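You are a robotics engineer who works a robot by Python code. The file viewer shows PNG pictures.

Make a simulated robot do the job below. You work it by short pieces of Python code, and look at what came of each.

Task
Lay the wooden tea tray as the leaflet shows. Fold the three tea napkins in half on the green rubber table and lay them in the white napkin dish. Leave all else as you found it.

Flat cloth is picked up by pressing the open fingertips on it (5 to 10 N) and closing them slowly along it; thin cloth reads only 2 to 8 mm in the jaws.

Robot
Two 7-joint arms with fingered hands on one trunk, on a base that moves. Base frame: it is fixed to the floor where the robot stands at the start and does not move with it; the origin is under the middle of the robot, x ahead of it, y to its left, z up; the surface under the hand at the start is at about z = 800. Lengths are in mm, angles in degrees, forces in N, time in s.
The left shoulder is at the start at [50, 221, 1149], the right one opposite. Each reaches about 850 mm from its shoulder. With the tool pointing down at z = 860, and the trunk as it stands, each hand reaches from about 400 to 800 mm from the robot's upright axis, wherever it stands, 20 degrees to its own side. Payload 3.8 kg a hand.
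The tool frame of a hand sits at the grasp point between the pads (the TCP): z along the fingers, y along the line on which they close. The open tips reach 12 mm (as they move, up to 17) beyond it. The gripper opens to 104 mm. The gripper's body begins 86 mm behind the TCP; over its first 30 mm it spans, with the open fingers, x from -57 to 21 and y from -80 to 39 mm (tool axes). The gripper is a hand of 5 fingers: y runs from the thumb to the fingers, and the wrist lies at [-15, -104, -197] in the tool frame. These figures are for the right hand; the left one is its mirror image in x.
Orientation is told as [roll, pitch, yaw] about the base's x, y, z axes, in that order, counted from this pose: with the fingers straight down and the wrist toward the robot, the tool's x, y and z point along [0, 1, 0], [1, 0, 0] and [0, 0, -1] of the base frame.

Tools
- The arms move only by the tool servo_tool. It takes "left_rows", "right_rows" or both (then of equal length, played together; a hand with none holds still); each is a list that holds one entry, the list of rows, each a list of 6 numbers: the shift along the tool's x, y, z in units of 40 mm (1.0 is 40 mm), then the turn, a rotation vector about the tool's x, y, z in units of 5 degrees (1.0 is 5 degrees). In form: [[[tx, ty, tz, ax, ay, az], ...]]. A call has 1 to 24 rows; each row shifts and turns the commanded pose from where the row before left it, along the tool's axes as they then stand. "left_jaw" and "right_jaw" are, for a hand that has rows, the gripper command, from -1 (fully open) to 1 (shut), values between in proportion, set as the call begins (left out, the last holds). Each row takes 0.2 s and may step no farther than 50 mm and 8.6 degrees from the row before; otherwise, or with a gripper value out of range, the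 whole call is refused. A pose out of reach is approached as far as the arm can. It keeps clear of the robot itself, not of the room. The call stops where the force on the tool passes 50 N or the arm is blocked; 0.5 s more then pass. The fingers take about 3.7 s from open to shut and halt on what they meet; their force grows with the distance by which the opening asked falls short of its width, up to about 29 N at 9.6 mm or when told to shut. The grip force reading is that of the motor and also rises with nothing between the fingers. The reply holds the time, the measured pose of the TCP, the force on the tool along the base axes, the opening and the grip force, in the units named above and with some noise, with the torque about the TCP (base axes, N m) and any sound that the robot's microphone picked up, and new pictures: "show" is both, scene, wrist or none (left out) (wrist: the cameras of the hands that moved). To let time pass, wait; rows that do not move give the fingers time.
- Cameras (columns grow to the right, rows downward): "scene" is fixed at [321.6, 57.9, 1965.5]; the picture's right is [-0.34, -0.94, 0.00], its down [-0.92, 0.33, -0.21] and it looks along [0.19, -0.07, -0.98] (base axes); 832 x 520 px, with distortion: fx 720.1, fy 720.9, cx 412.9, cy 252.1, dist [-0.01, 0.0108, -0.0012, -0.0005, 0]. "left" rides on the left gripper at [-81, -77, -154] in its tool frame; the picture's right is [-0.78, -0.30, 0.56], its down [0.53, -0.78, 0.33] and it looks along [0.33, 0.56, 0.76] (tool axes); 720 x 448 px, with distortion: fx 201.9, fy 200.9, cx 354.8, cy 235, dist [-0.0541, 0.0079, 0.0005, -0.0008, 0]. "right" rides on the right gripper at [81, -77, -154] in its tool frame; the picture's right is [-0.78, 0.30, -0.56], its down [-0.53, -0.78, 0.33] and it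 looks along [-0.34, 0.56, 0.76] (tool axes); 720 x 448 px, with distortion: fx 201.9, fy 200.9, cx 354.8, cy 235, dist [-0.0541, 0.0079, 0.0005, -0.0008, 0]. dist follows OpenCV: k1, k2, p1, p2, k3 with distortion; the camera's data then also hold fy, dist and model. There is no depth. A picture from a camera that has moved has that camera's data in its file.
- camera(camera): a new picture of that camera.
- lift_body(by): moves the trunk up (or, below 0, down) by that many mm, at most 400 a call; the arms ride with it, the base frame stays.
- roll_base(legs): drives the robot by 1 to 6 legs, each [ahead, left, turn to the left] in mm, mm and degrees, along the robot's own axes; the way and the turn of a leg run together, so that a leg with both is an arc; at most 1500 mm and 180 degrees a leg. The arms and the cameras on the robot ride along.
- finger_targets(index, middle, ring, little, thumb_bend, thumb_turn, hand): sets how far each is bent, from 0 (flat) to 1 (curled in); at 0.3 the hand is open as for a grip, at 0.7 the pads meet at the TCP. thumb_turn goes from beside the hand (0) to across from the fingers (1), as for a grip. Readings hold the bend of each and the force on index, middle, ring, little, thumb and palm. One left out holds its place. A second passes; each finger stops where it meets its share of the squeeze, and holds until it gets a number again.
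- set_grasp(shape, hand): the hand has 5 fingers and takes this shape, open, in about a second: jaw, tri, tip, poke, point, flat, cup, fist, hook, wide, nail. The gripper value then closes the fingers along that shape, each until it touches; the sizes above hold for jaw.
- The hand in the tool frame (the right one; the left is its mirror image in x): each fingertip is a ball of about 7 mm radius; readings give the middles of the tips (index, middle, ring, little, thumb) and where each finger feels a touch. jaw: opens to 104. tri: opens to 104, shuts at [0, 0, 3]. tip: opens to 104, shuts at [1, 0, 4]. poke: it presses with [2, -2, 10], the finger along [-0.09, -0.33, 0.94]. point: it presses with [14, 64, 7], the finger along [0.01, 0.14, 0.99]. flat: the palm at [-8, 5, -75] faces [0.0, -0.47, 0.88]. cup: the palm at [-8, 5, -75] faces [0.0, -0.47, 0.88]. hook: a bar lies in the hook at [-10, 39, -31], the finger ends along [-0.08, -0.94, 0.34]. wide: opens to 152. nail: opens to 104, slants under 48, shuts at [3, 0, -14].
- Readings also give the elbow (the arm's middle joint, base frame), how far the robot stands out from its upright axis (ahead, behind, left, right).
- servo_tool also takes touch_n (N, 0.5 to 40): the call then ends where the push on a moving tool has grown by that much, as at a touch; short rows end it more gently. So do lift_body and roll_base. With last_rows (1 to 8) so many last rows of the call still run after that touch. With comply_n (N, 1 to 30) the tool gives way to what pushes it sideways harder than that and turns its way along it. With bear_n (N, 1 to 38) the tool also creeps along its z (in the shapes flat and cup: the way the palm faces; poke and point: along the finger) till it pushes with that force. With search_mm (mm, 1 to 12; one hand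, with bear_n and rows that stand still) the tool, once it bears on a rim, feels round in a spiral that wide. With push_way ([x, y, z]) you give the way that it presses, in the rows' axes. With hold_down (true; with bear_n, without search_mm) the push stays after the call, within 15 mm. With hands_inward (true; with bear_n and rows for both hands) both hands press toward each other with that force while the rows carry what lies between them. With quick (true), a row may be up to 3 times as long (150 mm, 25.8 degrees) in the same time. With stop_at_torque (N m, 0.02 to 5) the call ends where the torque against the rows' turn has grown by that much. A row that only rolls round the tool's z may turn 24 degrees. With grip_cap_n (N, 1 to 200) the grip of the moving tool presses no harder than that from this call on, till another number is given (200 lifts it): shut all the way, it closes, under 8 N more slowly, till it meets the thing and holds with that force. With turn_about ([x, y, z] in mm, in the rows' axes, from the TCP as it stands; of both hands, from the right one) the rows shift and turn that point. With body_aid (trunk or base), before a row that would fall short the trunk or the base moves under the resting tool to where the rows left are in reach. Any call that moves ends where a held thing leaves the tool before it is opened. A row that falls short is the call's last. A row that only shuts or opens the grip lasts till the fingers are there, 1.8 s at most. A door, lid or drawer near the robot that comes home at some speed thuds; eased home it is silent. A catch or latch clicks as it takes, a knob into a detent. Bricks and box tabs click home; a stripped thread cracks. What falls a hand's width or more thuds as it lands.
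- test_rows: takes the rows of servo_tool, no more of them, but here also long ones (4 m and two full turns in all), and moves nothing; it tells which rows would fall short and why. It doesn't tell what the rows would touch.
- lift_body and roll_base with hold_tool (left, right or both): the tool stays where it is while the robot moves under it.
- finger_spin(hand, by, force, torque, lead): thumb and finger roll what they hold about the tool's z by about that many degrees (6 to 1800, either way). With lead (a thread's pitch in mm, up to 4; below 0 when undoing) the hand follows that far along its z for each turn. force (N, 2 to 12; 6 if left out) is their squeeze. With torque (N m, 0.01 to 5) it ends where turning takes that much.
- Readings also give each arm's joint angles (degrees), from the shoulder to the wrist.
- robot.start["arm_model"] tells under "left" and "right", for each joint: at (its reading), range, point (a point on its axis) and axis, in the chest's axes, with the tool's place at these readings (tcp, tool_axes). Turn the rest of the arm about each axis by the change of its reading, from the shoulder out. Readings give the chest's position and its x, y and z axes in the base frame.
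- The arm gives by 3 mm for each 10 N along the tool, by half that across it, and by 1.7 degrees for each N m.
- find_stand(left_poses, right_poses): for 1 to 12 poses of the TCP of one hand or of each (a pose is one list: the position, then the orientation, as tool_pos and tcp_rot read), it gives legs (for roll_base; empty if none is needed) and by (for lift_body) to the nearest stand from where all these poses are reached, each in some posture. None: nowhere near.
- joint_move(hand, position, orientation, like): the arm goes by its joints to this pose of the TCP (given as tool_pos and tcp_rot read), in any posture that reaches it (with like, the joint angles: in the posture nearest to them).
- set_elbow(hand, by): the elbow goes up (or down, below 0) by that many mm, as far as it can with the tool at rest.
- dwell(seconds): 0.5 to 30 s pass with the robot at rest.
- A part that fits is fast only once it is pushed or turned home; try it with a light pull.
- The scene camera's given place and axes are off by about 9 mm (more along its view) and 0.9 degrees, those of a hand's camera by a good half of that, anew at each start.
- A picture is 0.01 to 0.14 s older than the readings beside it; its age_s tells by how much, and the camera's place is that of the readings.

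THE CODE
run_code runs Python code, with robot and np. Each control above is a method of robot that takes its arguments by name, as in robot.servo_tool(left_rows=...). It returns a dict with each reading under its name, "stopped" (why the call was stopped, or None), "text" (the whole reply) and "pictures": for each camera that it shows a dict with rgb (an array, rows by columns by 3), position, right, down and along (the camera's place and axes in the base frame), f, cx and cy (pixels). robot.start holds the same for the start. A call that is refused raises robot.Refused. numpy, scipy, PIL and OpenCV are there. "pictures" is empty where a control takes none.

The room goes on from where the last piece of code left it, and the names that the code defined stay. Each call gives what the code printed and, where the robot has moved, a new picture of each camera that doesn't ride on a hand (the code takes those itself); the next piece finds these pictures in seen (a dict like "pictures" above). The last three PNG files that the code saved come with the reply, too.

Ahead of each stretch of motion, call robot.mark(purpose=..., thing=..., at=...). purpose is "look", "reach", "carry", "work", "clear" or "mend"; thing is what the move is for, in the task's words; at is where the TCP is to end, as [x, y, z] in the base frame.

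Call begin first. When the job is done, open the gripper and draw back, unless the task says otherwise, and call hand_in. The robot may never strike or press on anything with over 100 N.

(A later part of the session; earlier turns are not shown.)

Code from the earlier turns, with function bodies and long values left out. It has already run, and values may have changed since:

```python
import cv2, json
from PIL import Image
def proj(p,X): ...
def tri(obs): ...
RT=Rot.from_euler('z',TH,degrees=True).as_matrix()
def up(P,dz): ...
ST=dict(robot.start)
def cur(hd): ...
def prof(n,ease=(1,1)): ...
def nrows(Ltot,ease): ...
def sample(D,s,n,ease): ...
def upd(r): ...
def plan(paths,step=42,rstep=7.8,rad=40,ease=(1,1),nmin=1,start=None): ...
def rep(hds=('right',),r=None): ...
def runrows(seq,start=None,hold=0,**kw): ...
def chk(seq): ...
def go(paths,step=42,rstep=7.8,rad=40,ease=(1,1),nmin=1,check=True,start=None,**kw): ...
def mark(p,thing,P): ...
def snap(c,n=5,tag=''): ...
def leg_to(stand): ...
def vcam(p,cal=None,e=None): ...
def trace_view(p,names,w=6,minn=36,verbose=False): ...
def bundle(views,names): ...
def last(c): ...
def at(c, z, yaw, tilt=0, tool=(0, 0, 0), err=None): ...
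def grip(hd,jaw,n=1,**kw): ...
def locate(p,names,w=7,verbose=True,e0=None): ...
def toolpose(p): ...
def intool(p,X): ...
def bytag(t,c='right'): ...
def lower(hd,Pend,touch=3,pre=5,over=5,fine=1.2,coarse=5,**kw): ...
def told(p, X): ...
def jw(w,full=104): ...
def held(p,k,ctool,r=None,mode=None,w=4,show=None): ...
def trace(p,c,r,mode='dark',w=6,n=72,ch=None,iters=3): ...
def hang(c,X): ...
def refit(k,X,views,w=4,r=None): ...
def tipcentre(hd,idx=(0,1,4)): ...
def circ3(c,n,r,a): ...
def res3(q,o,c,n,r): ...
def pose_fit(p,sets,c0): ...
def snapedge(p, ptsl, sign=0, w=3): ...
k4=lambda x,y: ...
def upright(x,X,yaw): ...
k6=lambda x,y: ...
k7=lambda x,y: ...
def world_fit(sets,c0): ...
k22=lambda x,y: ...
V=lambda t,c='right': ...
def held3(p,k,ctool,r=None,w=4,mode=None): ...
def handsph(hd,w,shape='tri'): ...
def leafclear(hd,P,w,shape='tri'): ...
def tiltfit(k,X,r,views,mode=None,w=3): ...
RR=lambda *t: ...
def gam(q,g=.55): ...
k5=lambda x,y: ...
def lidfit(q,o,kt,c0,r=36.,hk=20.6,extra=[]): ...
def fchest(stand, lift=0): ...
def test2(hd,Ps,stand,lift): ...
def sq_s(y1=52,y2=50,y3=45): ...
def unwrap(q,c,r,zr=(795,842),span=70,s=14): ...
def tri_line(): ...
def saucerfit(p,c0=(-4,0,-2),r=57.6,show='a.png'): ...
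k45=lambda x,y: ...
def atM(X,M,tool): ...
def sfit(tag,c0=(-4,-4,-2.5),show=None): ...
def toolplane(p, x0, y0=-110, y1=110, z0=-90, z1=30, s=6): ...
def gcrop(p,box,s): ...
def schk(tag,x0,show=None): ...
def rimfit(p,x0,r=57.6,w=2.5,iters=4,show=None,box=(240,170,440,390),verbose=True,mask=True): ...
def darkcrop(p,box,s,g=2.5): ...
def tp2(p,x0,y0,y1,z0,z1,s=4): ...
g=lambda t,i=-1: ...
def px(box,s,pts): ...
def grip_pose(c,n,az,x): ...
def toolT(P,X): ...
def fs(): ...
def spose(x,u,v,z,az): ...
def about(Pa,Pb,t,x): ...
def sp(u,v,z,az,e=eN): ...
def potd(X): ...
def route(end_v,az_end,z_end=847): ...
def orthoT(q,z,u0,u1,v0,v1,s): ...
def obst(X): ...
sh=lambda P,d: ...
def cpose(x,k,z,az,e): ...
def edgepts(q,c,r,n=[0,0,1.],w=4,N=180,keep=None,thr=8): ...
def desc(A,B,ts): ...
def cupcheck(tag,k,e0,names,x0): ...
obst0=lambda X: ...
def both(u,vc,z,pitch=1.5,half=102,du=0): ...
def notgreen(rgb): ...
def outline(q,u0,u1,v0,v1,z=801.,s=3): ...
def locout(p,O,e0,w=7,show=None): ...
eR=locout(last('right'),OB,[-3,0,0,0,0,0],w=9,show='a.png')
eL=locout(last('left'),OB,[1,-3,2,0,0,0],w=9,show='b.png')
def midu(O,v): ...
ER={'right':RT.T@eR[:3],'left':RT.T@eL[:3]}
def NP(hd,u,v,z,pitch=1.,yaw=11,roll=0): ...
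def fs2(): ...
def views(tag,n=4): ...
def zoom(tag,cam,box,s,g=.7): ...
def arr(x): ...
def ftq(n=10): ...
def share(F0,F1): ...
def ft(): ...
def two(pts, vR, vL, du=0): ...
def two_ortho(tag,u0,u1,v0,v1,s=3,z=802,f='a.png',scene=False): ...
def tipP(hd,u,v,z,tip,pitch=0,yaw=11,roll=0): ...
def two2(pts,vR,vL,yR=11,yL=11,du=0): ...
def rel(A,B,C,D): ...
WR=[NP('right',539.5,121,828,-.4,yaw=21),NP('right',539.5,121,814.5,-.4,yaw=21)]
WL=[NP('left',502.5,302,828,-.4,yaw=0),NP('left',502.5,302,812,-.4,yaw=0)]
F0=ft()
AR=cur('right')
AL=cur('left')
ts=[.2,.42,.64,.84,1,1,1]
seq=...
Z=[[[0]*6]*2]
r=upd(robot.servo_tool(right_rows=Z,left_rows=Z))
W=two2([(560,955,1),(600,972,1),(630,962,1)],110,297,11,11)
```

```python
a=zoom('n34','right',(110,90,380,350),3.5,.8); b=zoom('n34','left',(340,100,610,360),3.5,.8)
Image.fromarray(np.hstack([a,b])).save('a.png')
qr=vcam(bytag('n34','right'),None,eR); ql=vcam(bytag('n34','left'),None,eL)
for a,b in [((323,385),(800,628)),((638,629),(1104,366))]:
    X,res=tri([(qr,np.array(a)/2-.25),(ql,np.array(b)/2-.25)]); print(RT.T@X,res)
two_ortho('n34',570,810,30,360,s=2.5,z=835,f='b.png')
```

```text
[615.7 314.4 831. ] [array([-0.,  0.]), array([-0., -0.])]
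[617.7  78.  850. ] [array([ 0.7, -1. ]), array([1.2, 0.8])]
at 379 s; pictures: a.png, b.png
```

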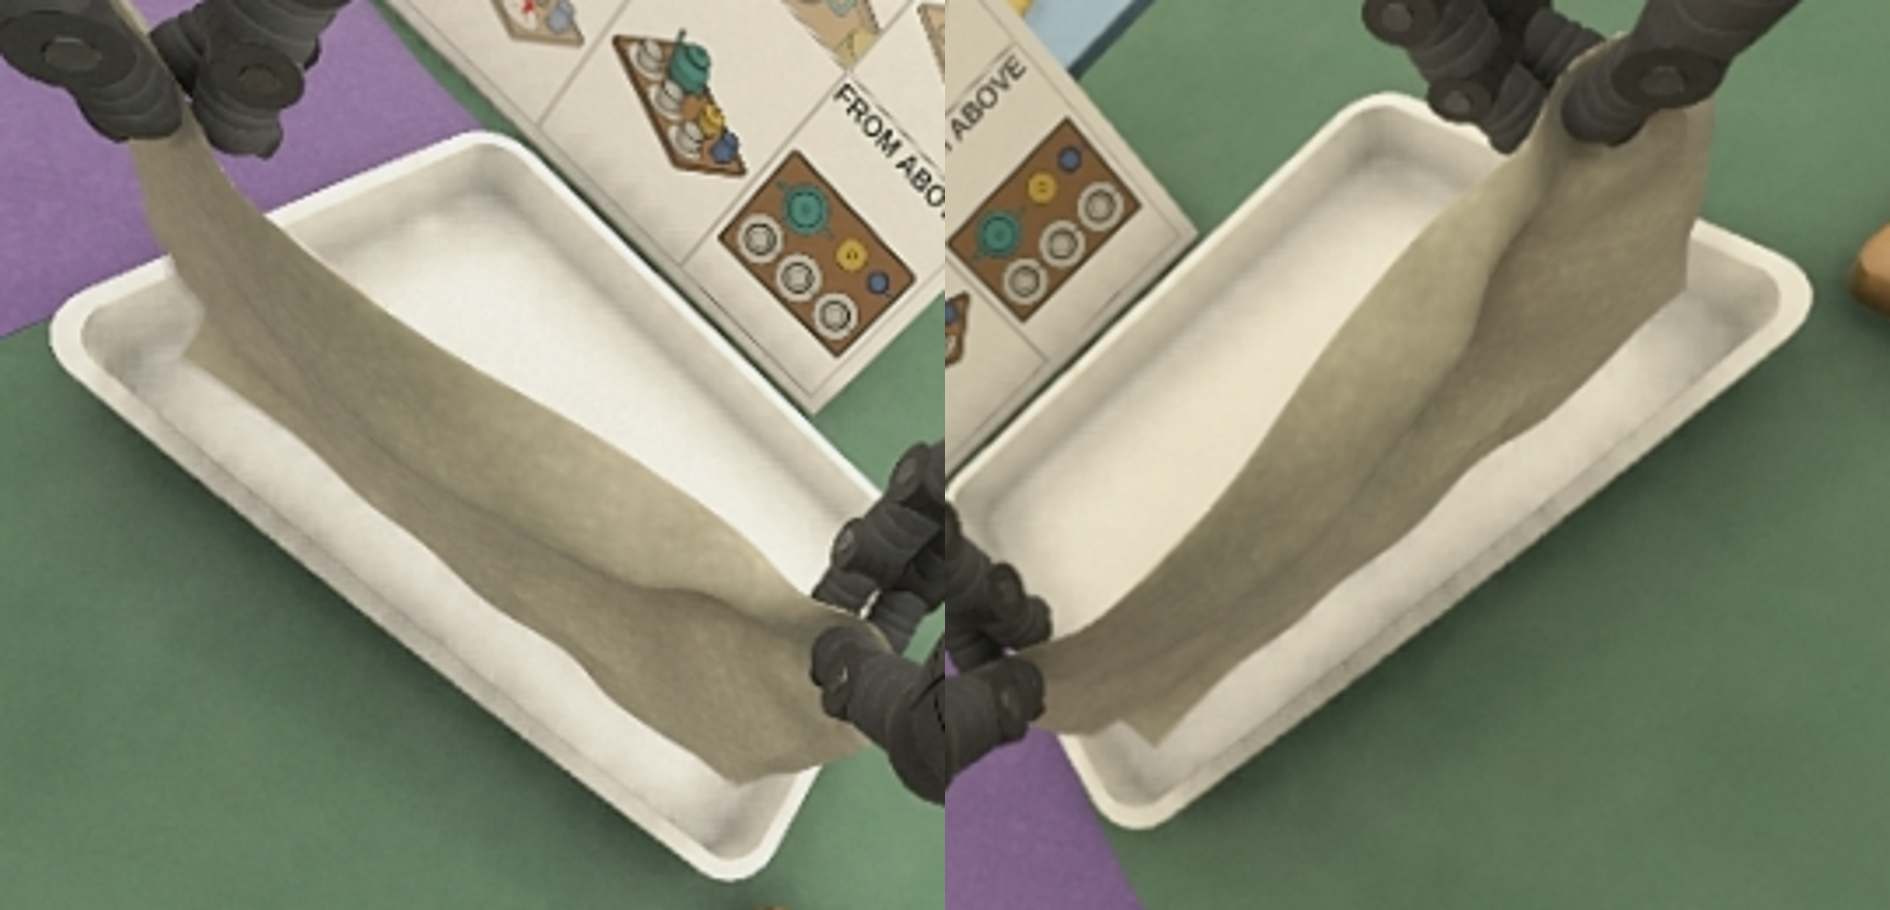

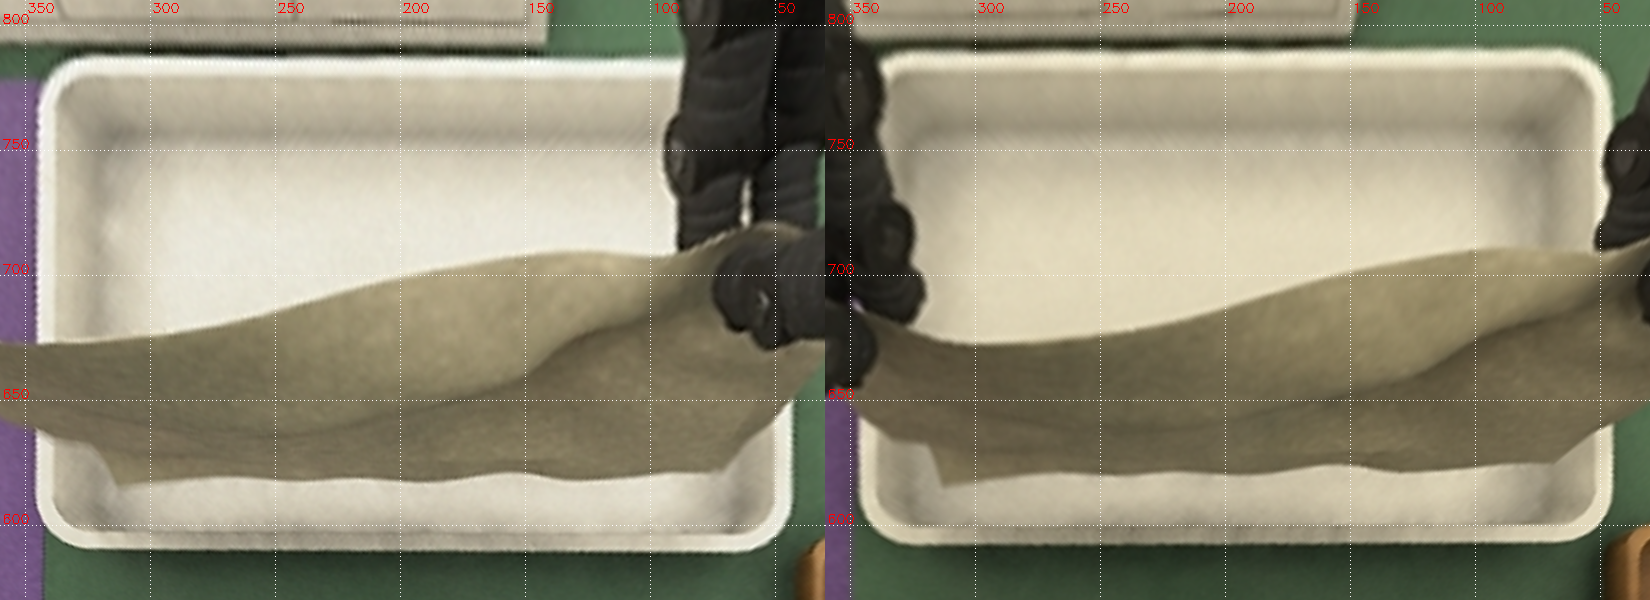

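```python
W=two2([(629,937,1),(655,912,1),(694,867,1),(721,834,1),(730,823,1)],110,297,11,11)
go(W,step=16,rad=14)
AR=cur('right'); AL=cur('left')
seq={'right':rel(AR,NP('right',729,110,825,1),NP('right',724,112,842,2),NP('right',690,112,868,4)),'left':rel(AL,NP('left',729,297,825,1),NP('left',724,297,842,2),NP('left',690,297,868,4))}
mark('clear','beige tea napkin',seq['right'][-1])
print(chk(seq)); runrows(seq,right_jaw=jw(24),left_jaw=jw(24))
fs2(); views('n35'); two_ortho('n35',590,800,40,350,z=806,f='c.png')
```

```text
right T [732.4 107.2 825.   11.1   0.8   0.2] F [0.4 0.5 0. ] w 9.7 gf 12.2 ff [0.0, 0.0, 0.0, 0.1, 0.1, 0.0] q [66, 24, -45, 51, 46, -56, 4]
left T [727.1 296.8 825.2 -10.9   0.9  -0.2] F [-0.4  0.1  0.9] w 0.0 gf 12.1 ff [0.1, 0.1, 0.0, 0.1, 0.0, 0.0] q [79, -8, -64, 26, 39, -50, 28]
t 382.2 stopped: None {"left joints allow a turn about the tool's z of": [10.0, -10.0], "right joints allow a turn about the tool's z of": [70.0, -30.0]}
every row is in reach
right T [692.  110.  870.2  10.9   4.1  -0.1] F [ 0.5  0.5 -0.2] w 23.7 gf 0.0 ff [0.0, 0.1, 0.0, 0.0, 0.0, 0.1] q [60, 35, -44, 76, 44, -61, 15]
left T [686.8 296.2 868.3 -11.3   3.8   0.1] F [-0.2  0.2 -0.2] w 25.0 gf 0.0 ff [0.0, 0.0, 0.1, 0.0, 0.0, 0.0] q [81, 9, -79, 61, 43, -59, 48]
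t 385.0 stopped: None {"left joints allow a turn about the tool's z of": [60.0, -50.0], "right joints allow a turn about the tool's z of": [100.0, -60.0]}
  right true [689.3 112.2 867.7] F [0.5, 0.5, -0.2] w 23.7 ff [0.0, 0.1, 0.0, 0.0, 0.0, 0.1] tips [[9.9, 18.7, 4.5], [-8.5, 18.6, 4.0], [-0.1, -20.1, 2.3]]
  left true [689.3 295.9 867.2] F [-0.2, 0.2, -0.2] w 25.0 ff [0.0, 0.0, 0.1, 0.0, 0.0, 0.0] tips [[-9.2, 19.1, 3.5], [8.9, 18.2, 4.0], [-0.7, -19.3, 2.9]]
at 385 s; pictures: scene, a.png, b.png, c.png
```

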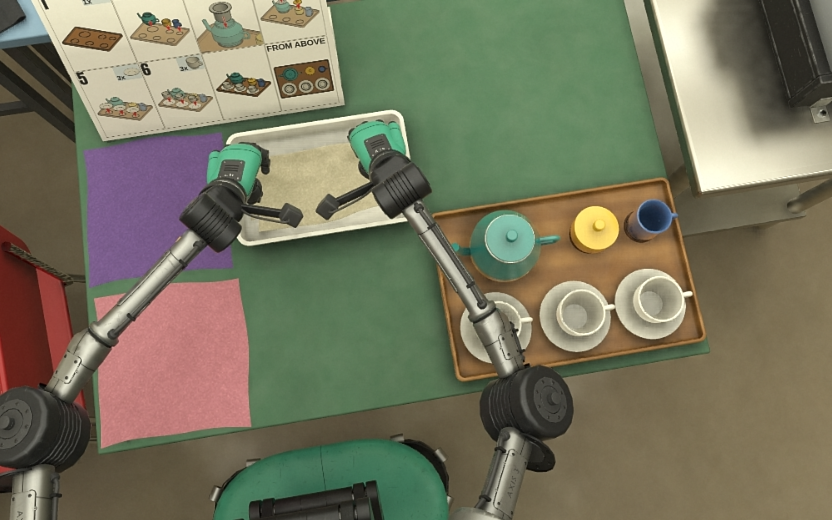

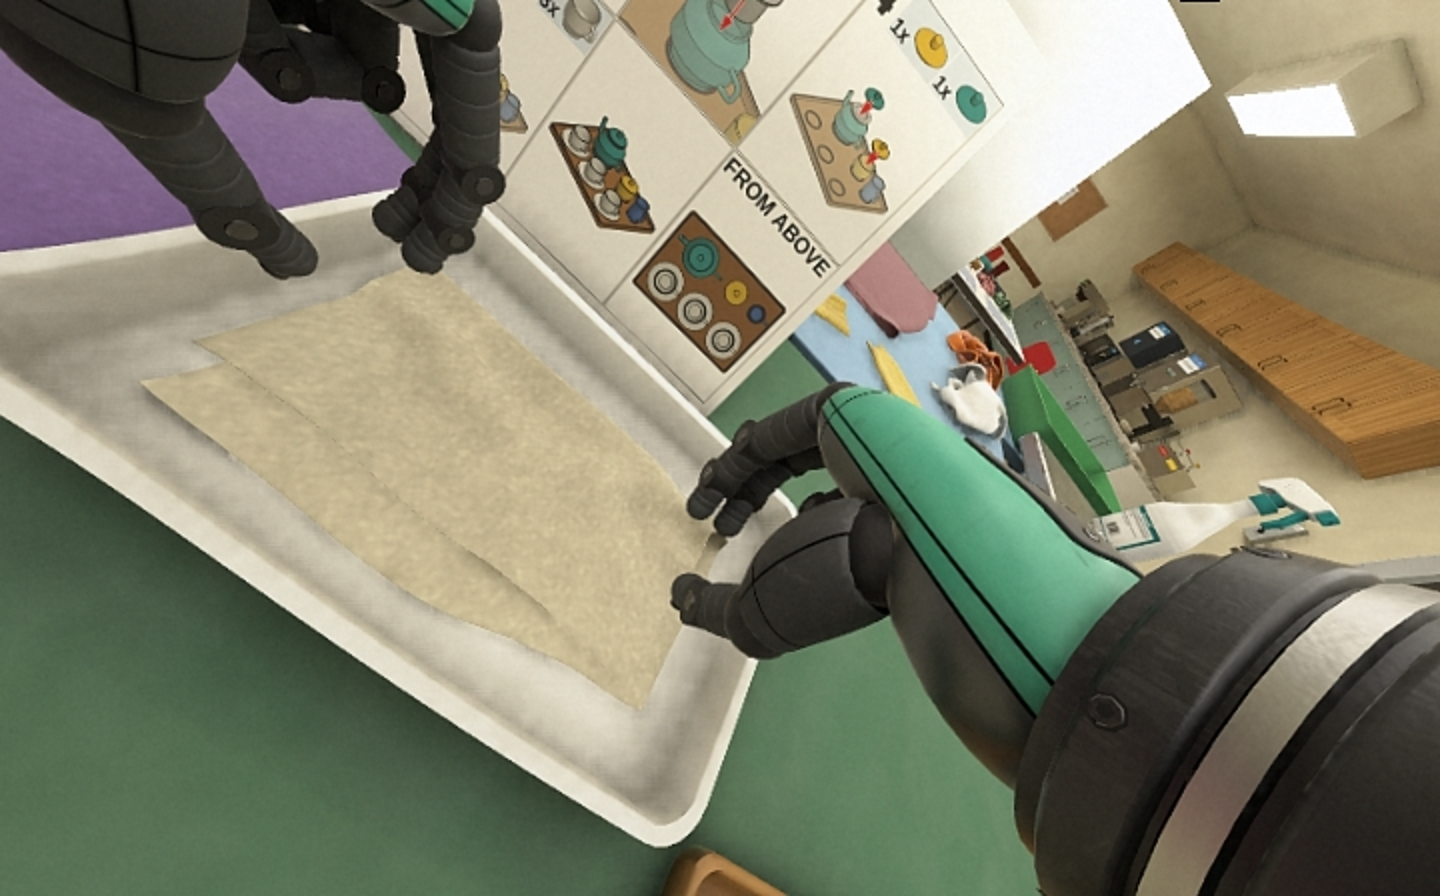

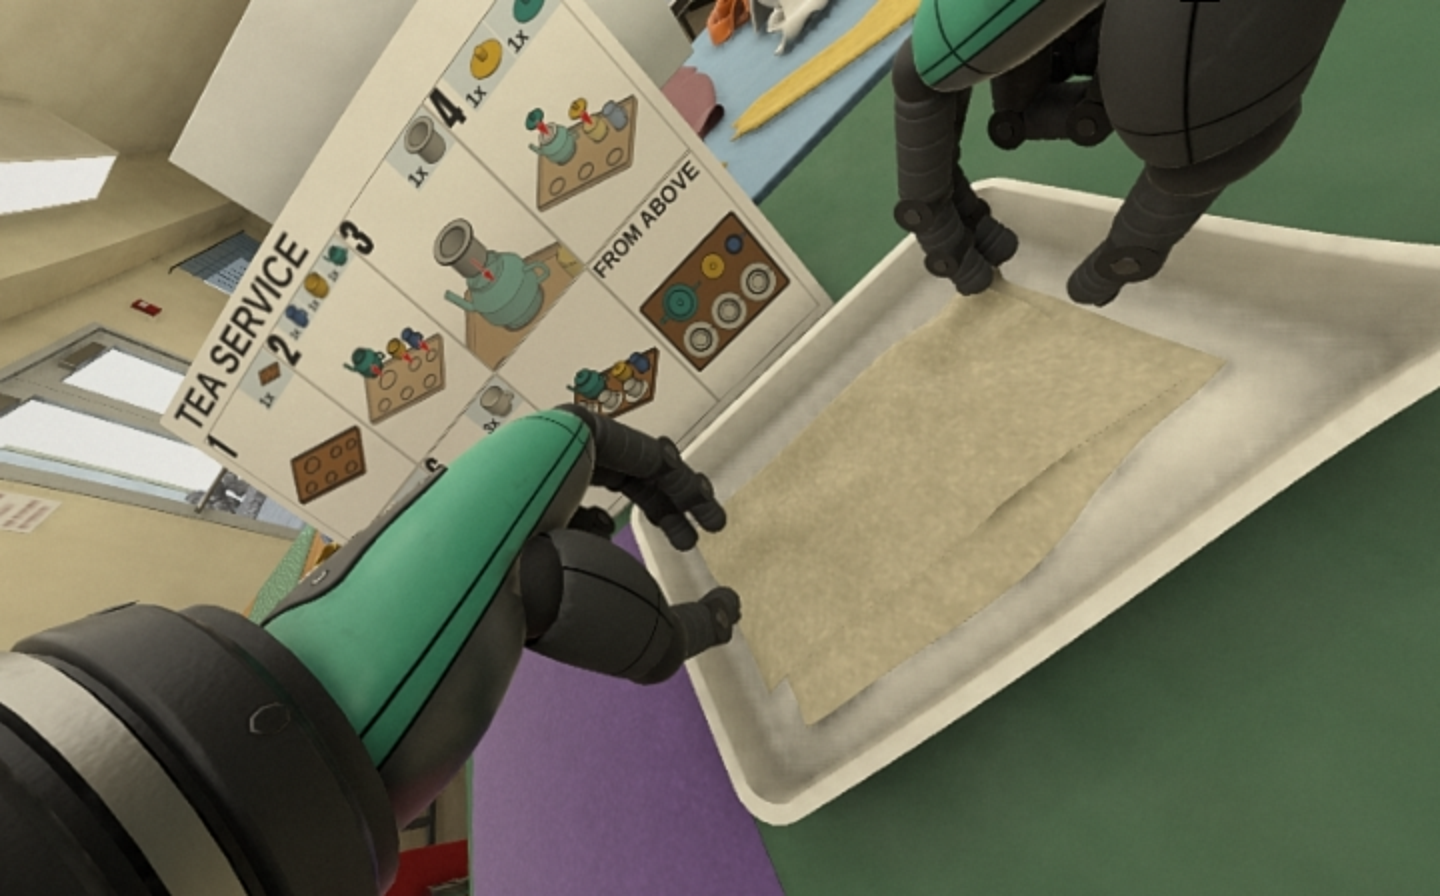

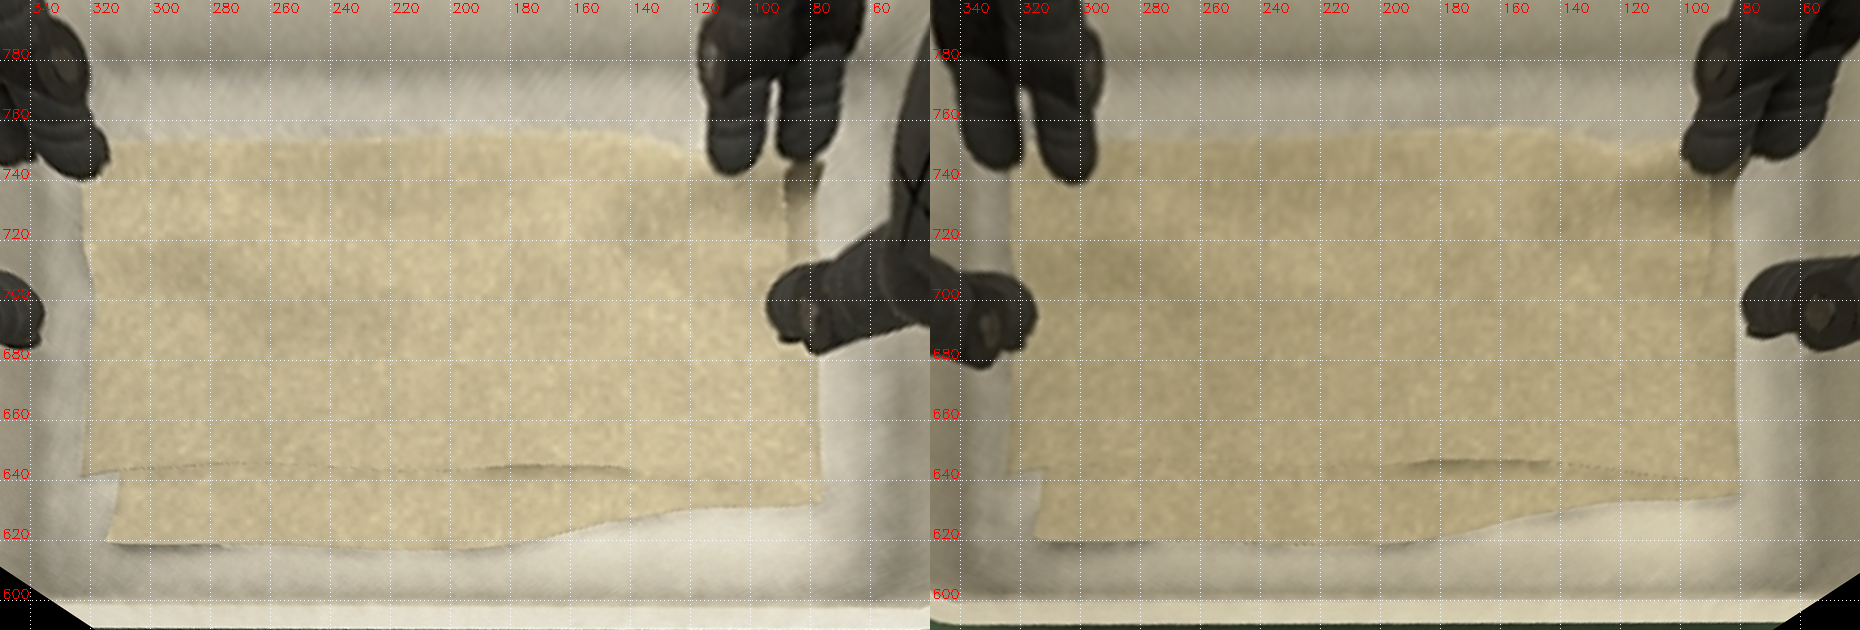

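```python
TH3=[0,-19.5,3]
PL1=tipP('left',668,301,832,TH3,7); PL2=tipP('left',668,301,815,TH3,7)
mark('work','beige tea napkin',PL2)
go({'left':[PL1,PL2]},step=10,rad=4)
r=upd(robot.servo_tool(left_rows=[[[0,0,1.5/40,0,0,0],[0]*6,[0]*6]],bear_n=3)); rep(['left'],r)
AL=cur('left'); print(toolT(AL,TH3)+ER['left'])
seq={'left':[(AL[0]+RT@np.array([a,b,0]),AL[1]) for a,b in [(-3,-1),(-8,-3),(-14,-5),(-19,-7),(-22,-8)]]}
runrows(seq,bear_n=3)
fs2(); views('n36'); two_ortho('n36',590,800,40,350,z=806,f='c.png')
```

```text
left T [684.1 298.1 821.  -11.1   7.2  -0.1] F [0.  0.3 0.1] w 25.0 gf 0.0 ff [0.0, 0.1, 0.1, 0.0, 0.0, 0.0] q [76, 10, -81, 62, 35, -53, 53]
t 387.1 stopped: None {"left joints allow a turn about the tool's z of": [60.0, -60.0]}
left T [685.1 298.9 815.5 -11.1   7.2  -0.1] F [-0.1  0.   0.3] w 25.0 gf 0.0 ff [0.1, 0.0, 0.0, 0.0, 0.0, 0.1] q [76, 10, -81, 61, 34, -52, 53]
t 388.0 stopped: None {'left_mean force': [0.21, 0.12, -0.21], 'right_mean force': [0.52, 0.53, -0.18], "left joints allow a turn about the tool's z of": [60.0, -50.0]}
[669.  302.2 809. ]
left T [664.1 289.8 815.1 -11.1   7.3  -0.1] F [1.1 0.  5.6] w 24.0 gf 0.0 ff [0.1, 0.0, 0.0, 0.1, 0.0, 0.1] q [75, 11, -81, 67, 32, -56, 57]
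t 389.6 stopped: None {"left joints allow a turn about the tool's z of": [70.0, -60.0]}
  right true [688.9 112.2 868. ] F [0.5, 0.5, -0.2] w 23.7 ff [0.0, 0.1, 0.0, 0.0, 0.0, 0.0] tips [[9.9, 18.7, 4.5], [-8.5, 18.6, 4.0], [-0.1, -20.1, 2.3]]
  left true [666.6 289.5 814. ] F [1.1, 0.0, 5.6] w 24.0 ff [0.1, 0.0, 0.0, 0.1, 0.0, 0.1] tips [[-8.4, 18.5, 4.5], [8.9, 18.2, 4.0], [0.3, -18.5, 3.3]]
at 390 s; pictures: scene, a.png, b.png, c.png
```

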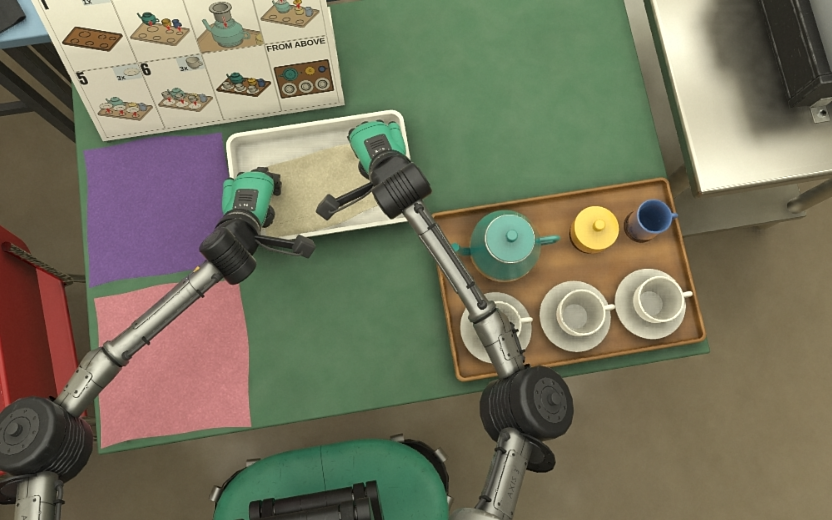

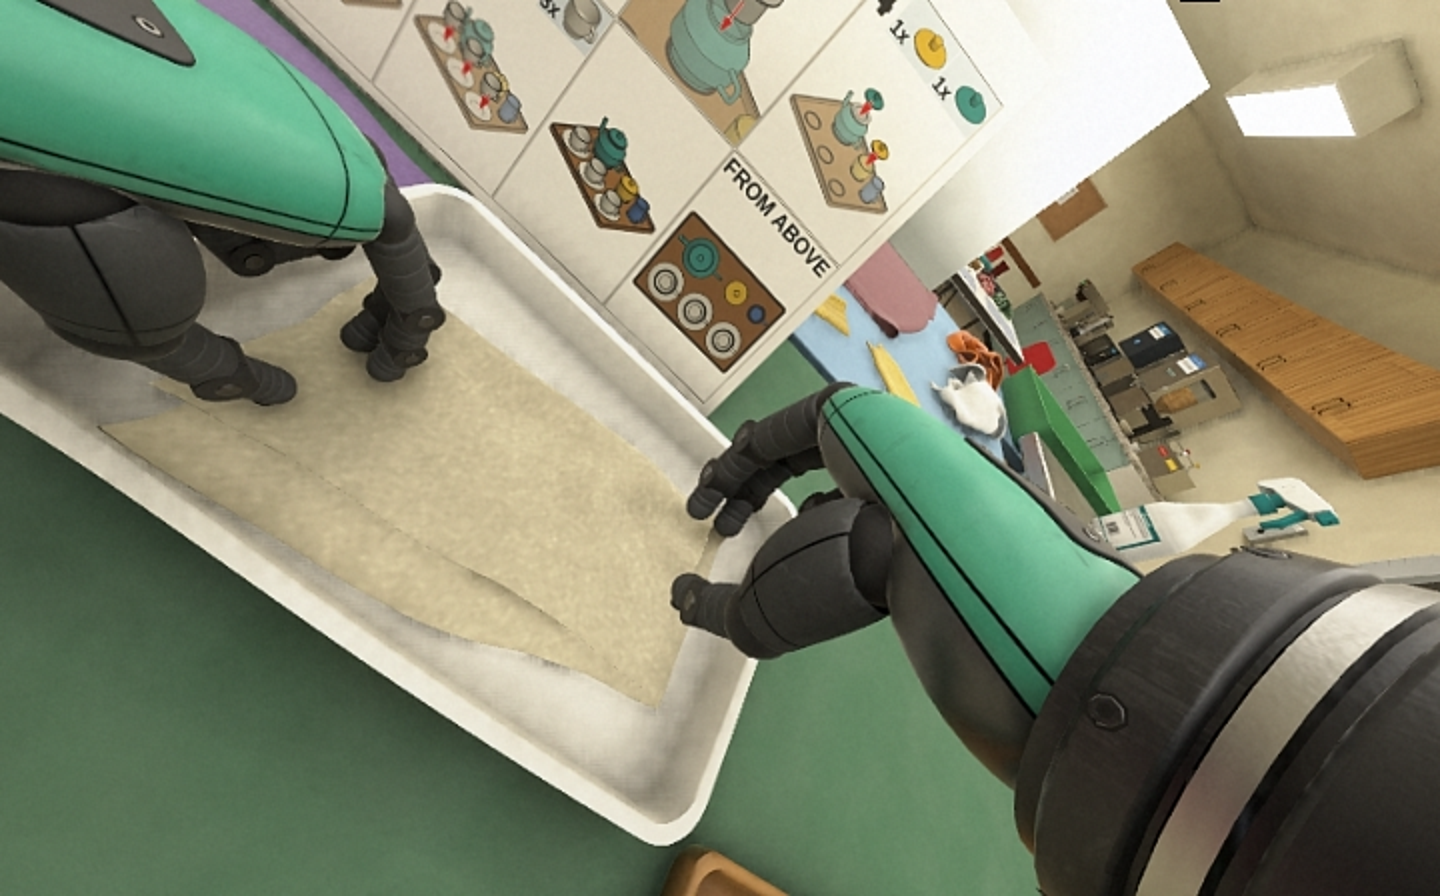

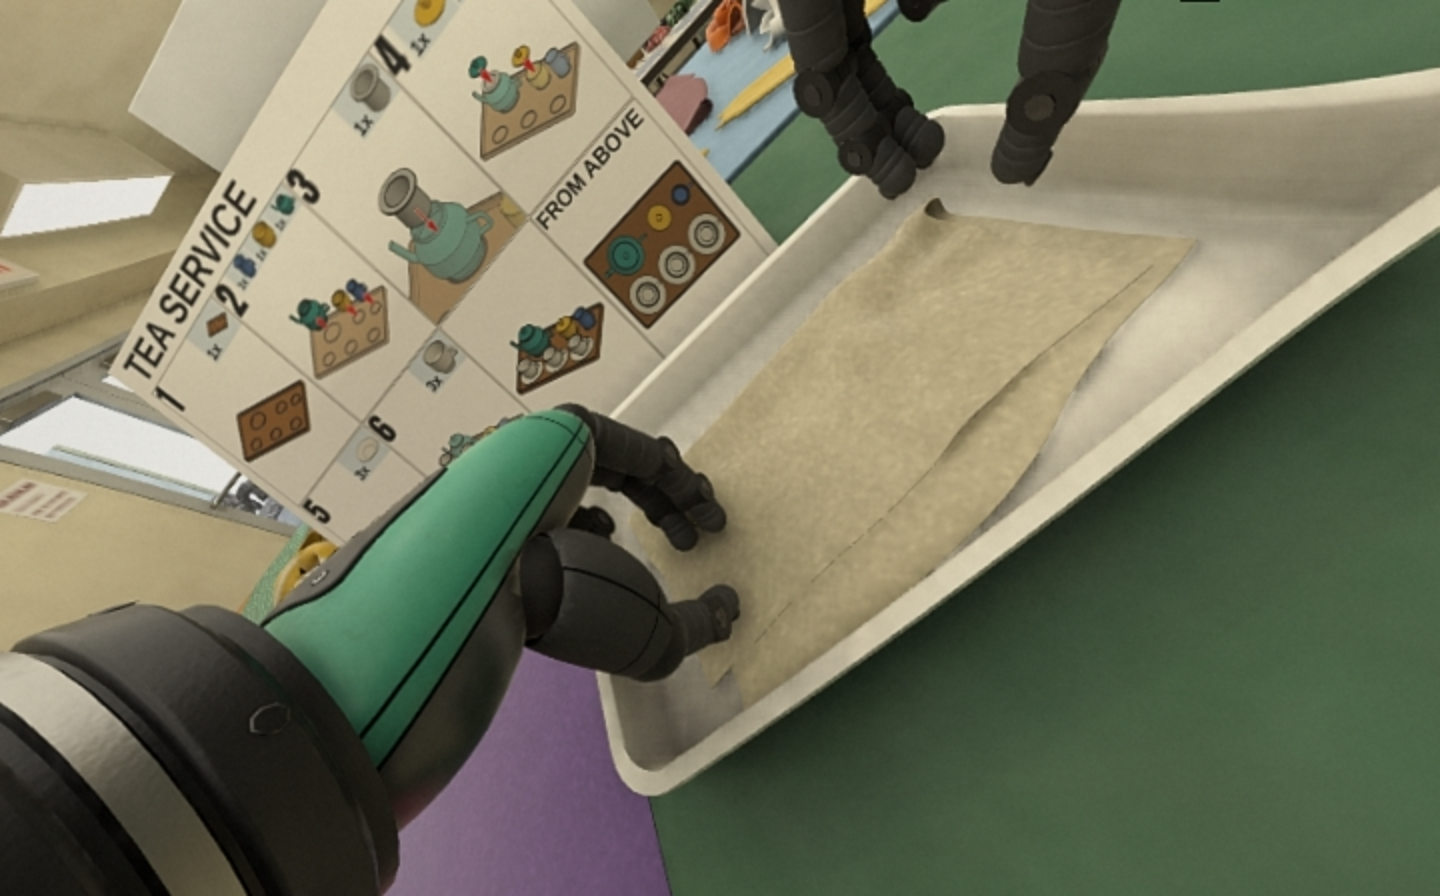

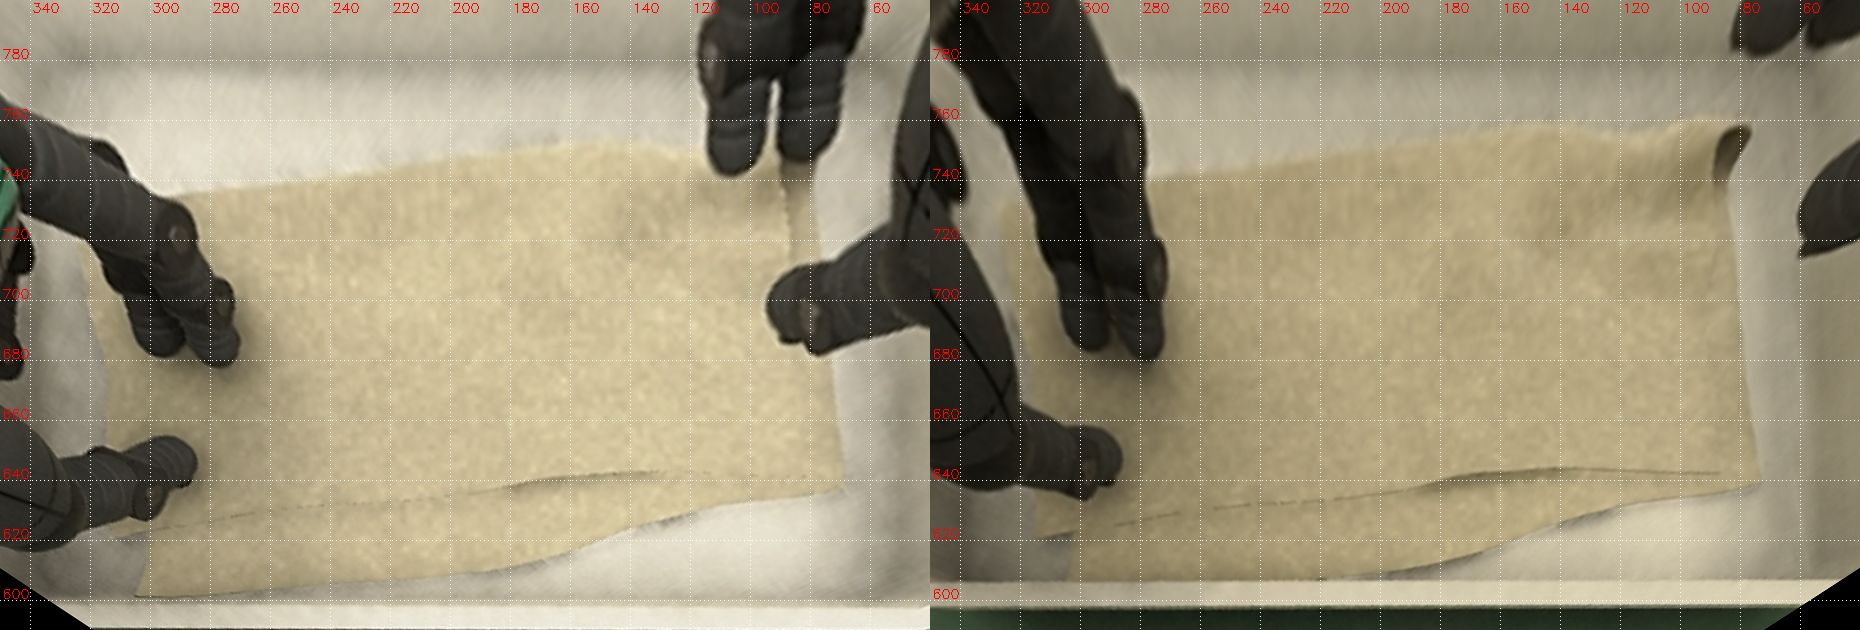

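```python
def outline2(q,u0,u1,v0,v1,z=801.,s=3):
    us=np.arange(u1,u0,-1/s); vs=np.arange(v1,v0,-1/s); U,V_=np.meshgrid(us,vs,indexing='ij')
    uv=proj(q,np.c_[U.ravel(),V_.ravel(),np.full(U.size,z)]@RT.T).reshape(*U.shape,2).astype(np.float32)
    im=cv2.remap(q['rgb'].astype(np.float32),uv[...,0],uv[...,1],cv2.INTER_CUBIC); D=cv2.GaussianBlur(im[...,0]-im[...,1],(0,0),1.5)
    h,w=D.shape; thr=(np.median(D[h//3:2*h//3,w//3:2*w//3])+np.percentile(D,3))/2
    m=(D>thr).astype(np.uint8); m=cv2.morphologyEx(m,cv2.MORPH_OPEN,np.ones((5,5)))
    c=max(cv2.findContours(m,cv2.RETR_EXTERNAL,cv2.CHAIN_APPROX_NONE)[0],key=cv2.contourArea)[:,0].astype(float)
    from scipy.ndimage import gaussian_filter1d
    c=gaussian_filter1d(c,3,axis=0,mode='wrap')[::6]; return np.c_[u1-c[:,1]/s,v1-c[:,0]/s,np.full(len(c),z)]
q=vcam(bytag('nap0','scene'))
OP=outline2(q,298,562,348,610); OU=outline2(q,560,822,350,610)
im=orthoT(q,801,290,830,335,625,2)
for O in (OP,OU):
    for u,v,z in O: cv2.circle(im,(int((625-v)*2),int((830-u)*2)),1,(255,255,0),-1)
im2=orthoT(vcam(bytag('n30','scene')),801,290,830,335,625,2)
Image.fromarray(np.hstack([im,im2])).save('a.png')
def edges(O,u):
    k=abs(O[:,0]-u)<3; v=O[k,1]; m=v.mean(); return round(v[v<m].mean(),1),round(v[v>m].mean(),1)
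for O,uc in ((OP,432),(OU,692)):
    print([(v,np.round(midu(O,v),1).tolist()) for v in (372,382,420,480,540,580,590)])
    print([(u,edges(O,u)) for u in (uc-110,uc-60,uc-28,uc,uc+28,uc+60,uc+105)])
```

```text
[(372, [300.9, 549.0, 425.0]), (382, [301.2, 549.0, 425.1]), (420, [302.5, 552.4, 427.4]), (480, [298.3, 559.2, 428.8]), (540, [364.5, 486.3, 425.4]), (580, [373.9, 509.3, 441.6]), (590, [346.5, 475.2, 410.8])]
[(322, (np.float64(364.0), np.float64(610.0))), (372, (np.float64(360.9), np.float64(559.2))), (404, (np.float64(356.4), np.float64(542.7))), (432, (np.float64(421.4), np.float64(564.7))), (460, (np.float64(436.7), np.float64(591.8))), (492, (np.float64(355.0), np.float64(597.0))), (537, (np.float64(357.0), np.float64(598.4)))]
[(372, [567.3, 808.6, 687.9]), (382, [568.4, 808.7, 688.5]), (420, [573.5, 811.6, 692.6]), (480, [573.8, 818.7, 696.2]), (540, [576.5, 814.5, 695.5]), (580, [574.8, 813.0, 693.9]), (590, [573.4, 813.1, 693.3])]
[(582, (np.float64(365.7), np.float64(604.0))), (632, (np.float64(354.8), np.float64(602.0))), (664, (np.float64(353.5), np.float64(601.5))), (692, (np.float64(352.6), np.float64(599.6))), (720, (np.float64(350.3), np.float64(597.2))), (752, (np.float64(352.7), np.float64(594.7))), (797, (np.float64(358.3), np.float64(596.3)))]
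at 390 s; pictures: a.png
```

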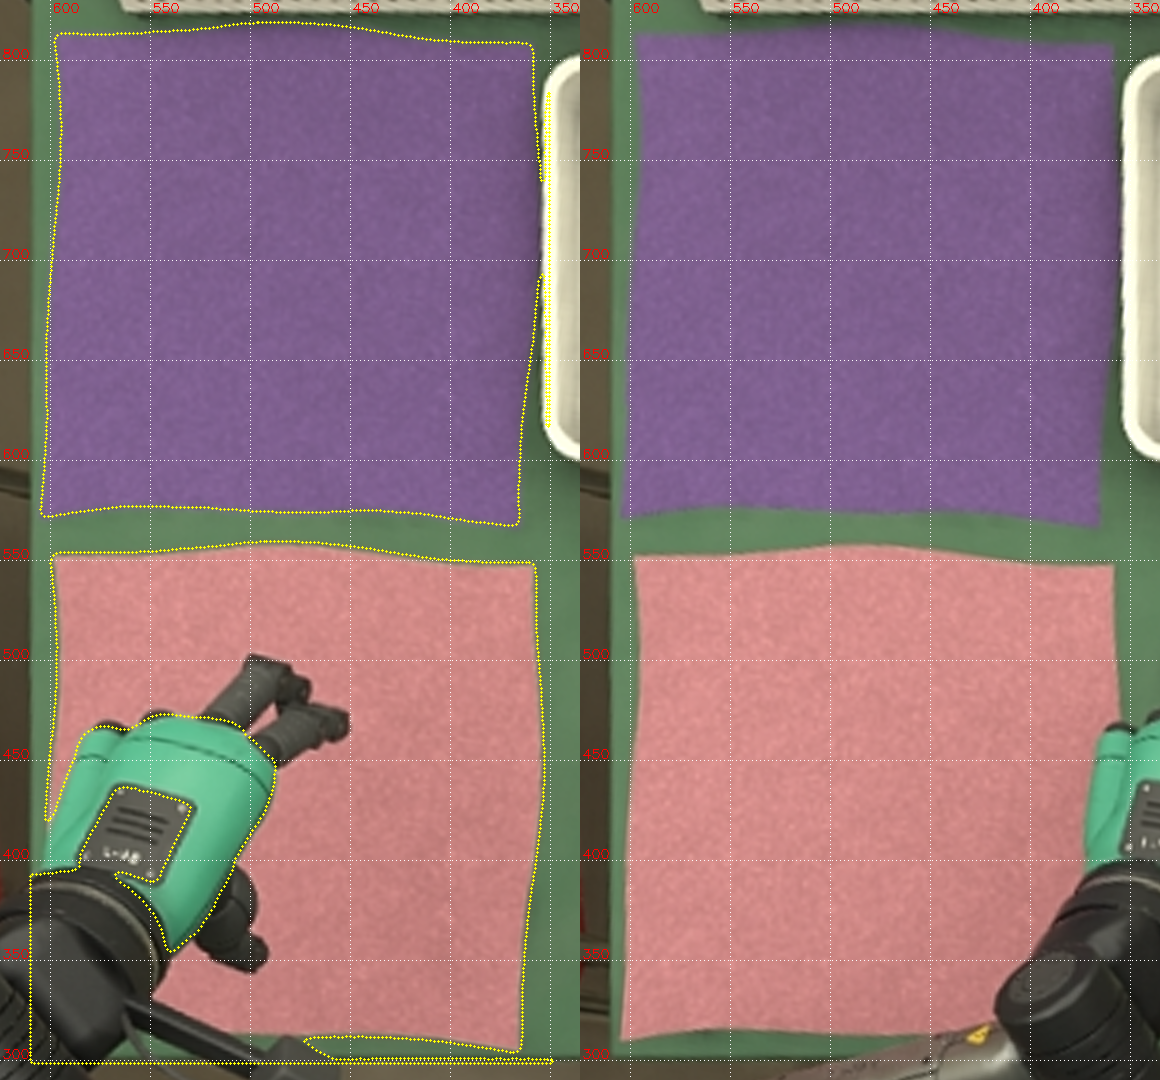

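```python
AL=cur('left')
WL=[up(AL,25),NP('left',650,320,885,6,yaw=10),NP('left',520,500,890,2,yaw=5),NP('left',432.5,580,862,0,yaw=3),NP('left',432.5,580,842,-.5,yaw=3)]
WR=[NP('right',686,112,878,4),NP('right',640,118,905,4),NP('right',515,290,895,2,yaw=6),NP('right',427.5,375,862,0,yaw=3),NP('right',427.5,375,842,-.5,yaw=3)]
seq=plan({'right':WR,'left':WL},step=36,rad=35)
def camgap(seq):
    return [round(float(np.linalg.norm(toolT(a,[81,-77,-154])+ER['right']-toolT(b,[-81,-77,-154])-ER['left']))) for a,b in zip(seq['right'],seq['left'])]
print(len(seq['right']),camgap(seq)); print([np.round(RT.T@(b[0]-a[0])).astype(int).tolist() for a,b in zip(seq['right'],seq['left'])]); print(chk(seq))
```

```text
15 [82, 75, 71, 67, 65, 63, 61, 59, 58, 57, 56, 54, 52, 51, 51]
[[-23, 180, -53], [-8, 184, -44], [8, 191, -30], [12, 194, -20], [12, 195, -17], [11, 197, -15], [10, 198, -12], [9, 200, -10], [8, 202, -8], [7, 204, -5], [6, 205, -3], [4, 206, -2], [2, 207, -1], [0, 207, -1], [0, 208, -1]]
every row is in reach
at 390 s; pictures: scene
```

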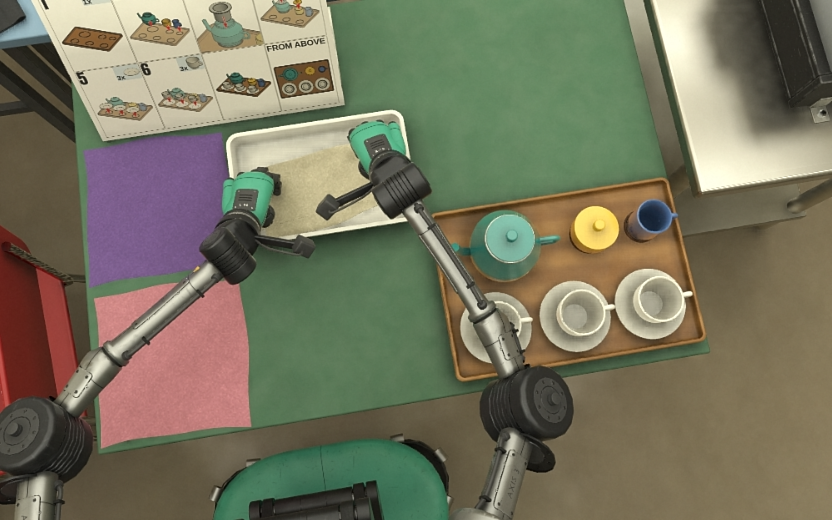

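```python
mark('reach','pink tea napkin',NP('right',427.5,375,811,0,yaw=3))
runrows(seq,right_jaw=jw(42),left_jaw=jw(42))
fs2(); views('p1'); two_ortho('p1',290,570,335,625,z=801,f='c.png'); print(ST['left_elbow'],ST['right_elbow'])
```

```text
right T [431.6 372.9 844.9   2.9  -0.5  -0.1] F [ 0.5  0.6 -0.2] w 41.3 gf 0.1 ff [0.1, 0.0, 0.0, 0.0, 0.0, 0.0] q [49, 17, -67, 117, 12, -101, 67]
left T [428.  579.7 840.5  -3.   -0.5   0.1] F [-0.1  0.   0.5] w 42.7 gf 0.1 ff [0.0, 0.0, 0.0, 0.0, 0.0, 0.0] q [62, 84, -76, 136, 38, -57, 64]
t 393.2 stopped: None {"left joints allow a turn about the tool's z of": [220.0, -110.0], "right joints allow a turn about the tool's z of": [20.0, -240.0]}
  right true [428.8 375.1 842.4] F [0.5, 0.6, -0.2] w 41.3 ff [0.1, 0.0, 0.0, 0.0, 0.0, 0.0] tips [[9.1, 28.4, 3.8], [-9.3, 28.4, 3.9], [-0.5, -29.1, 2.6]]
  left true [430.5 579.4 839.4] F [-0.1, 0.0, 0.5] w 42.7 ff [0.0, 0.0, 0.0, 0.0, 0.0, 0.0] tips [[-9.5, 28.5, 4.6], [9.4, 28.5, 3.6], [-0.7, -30.1, 3.5]]
[261.1, 806.8, 1118.9] [262.0, 3.1, 940.1]
at 393 s; pictures: scene, a.png, b.png, c.png
```

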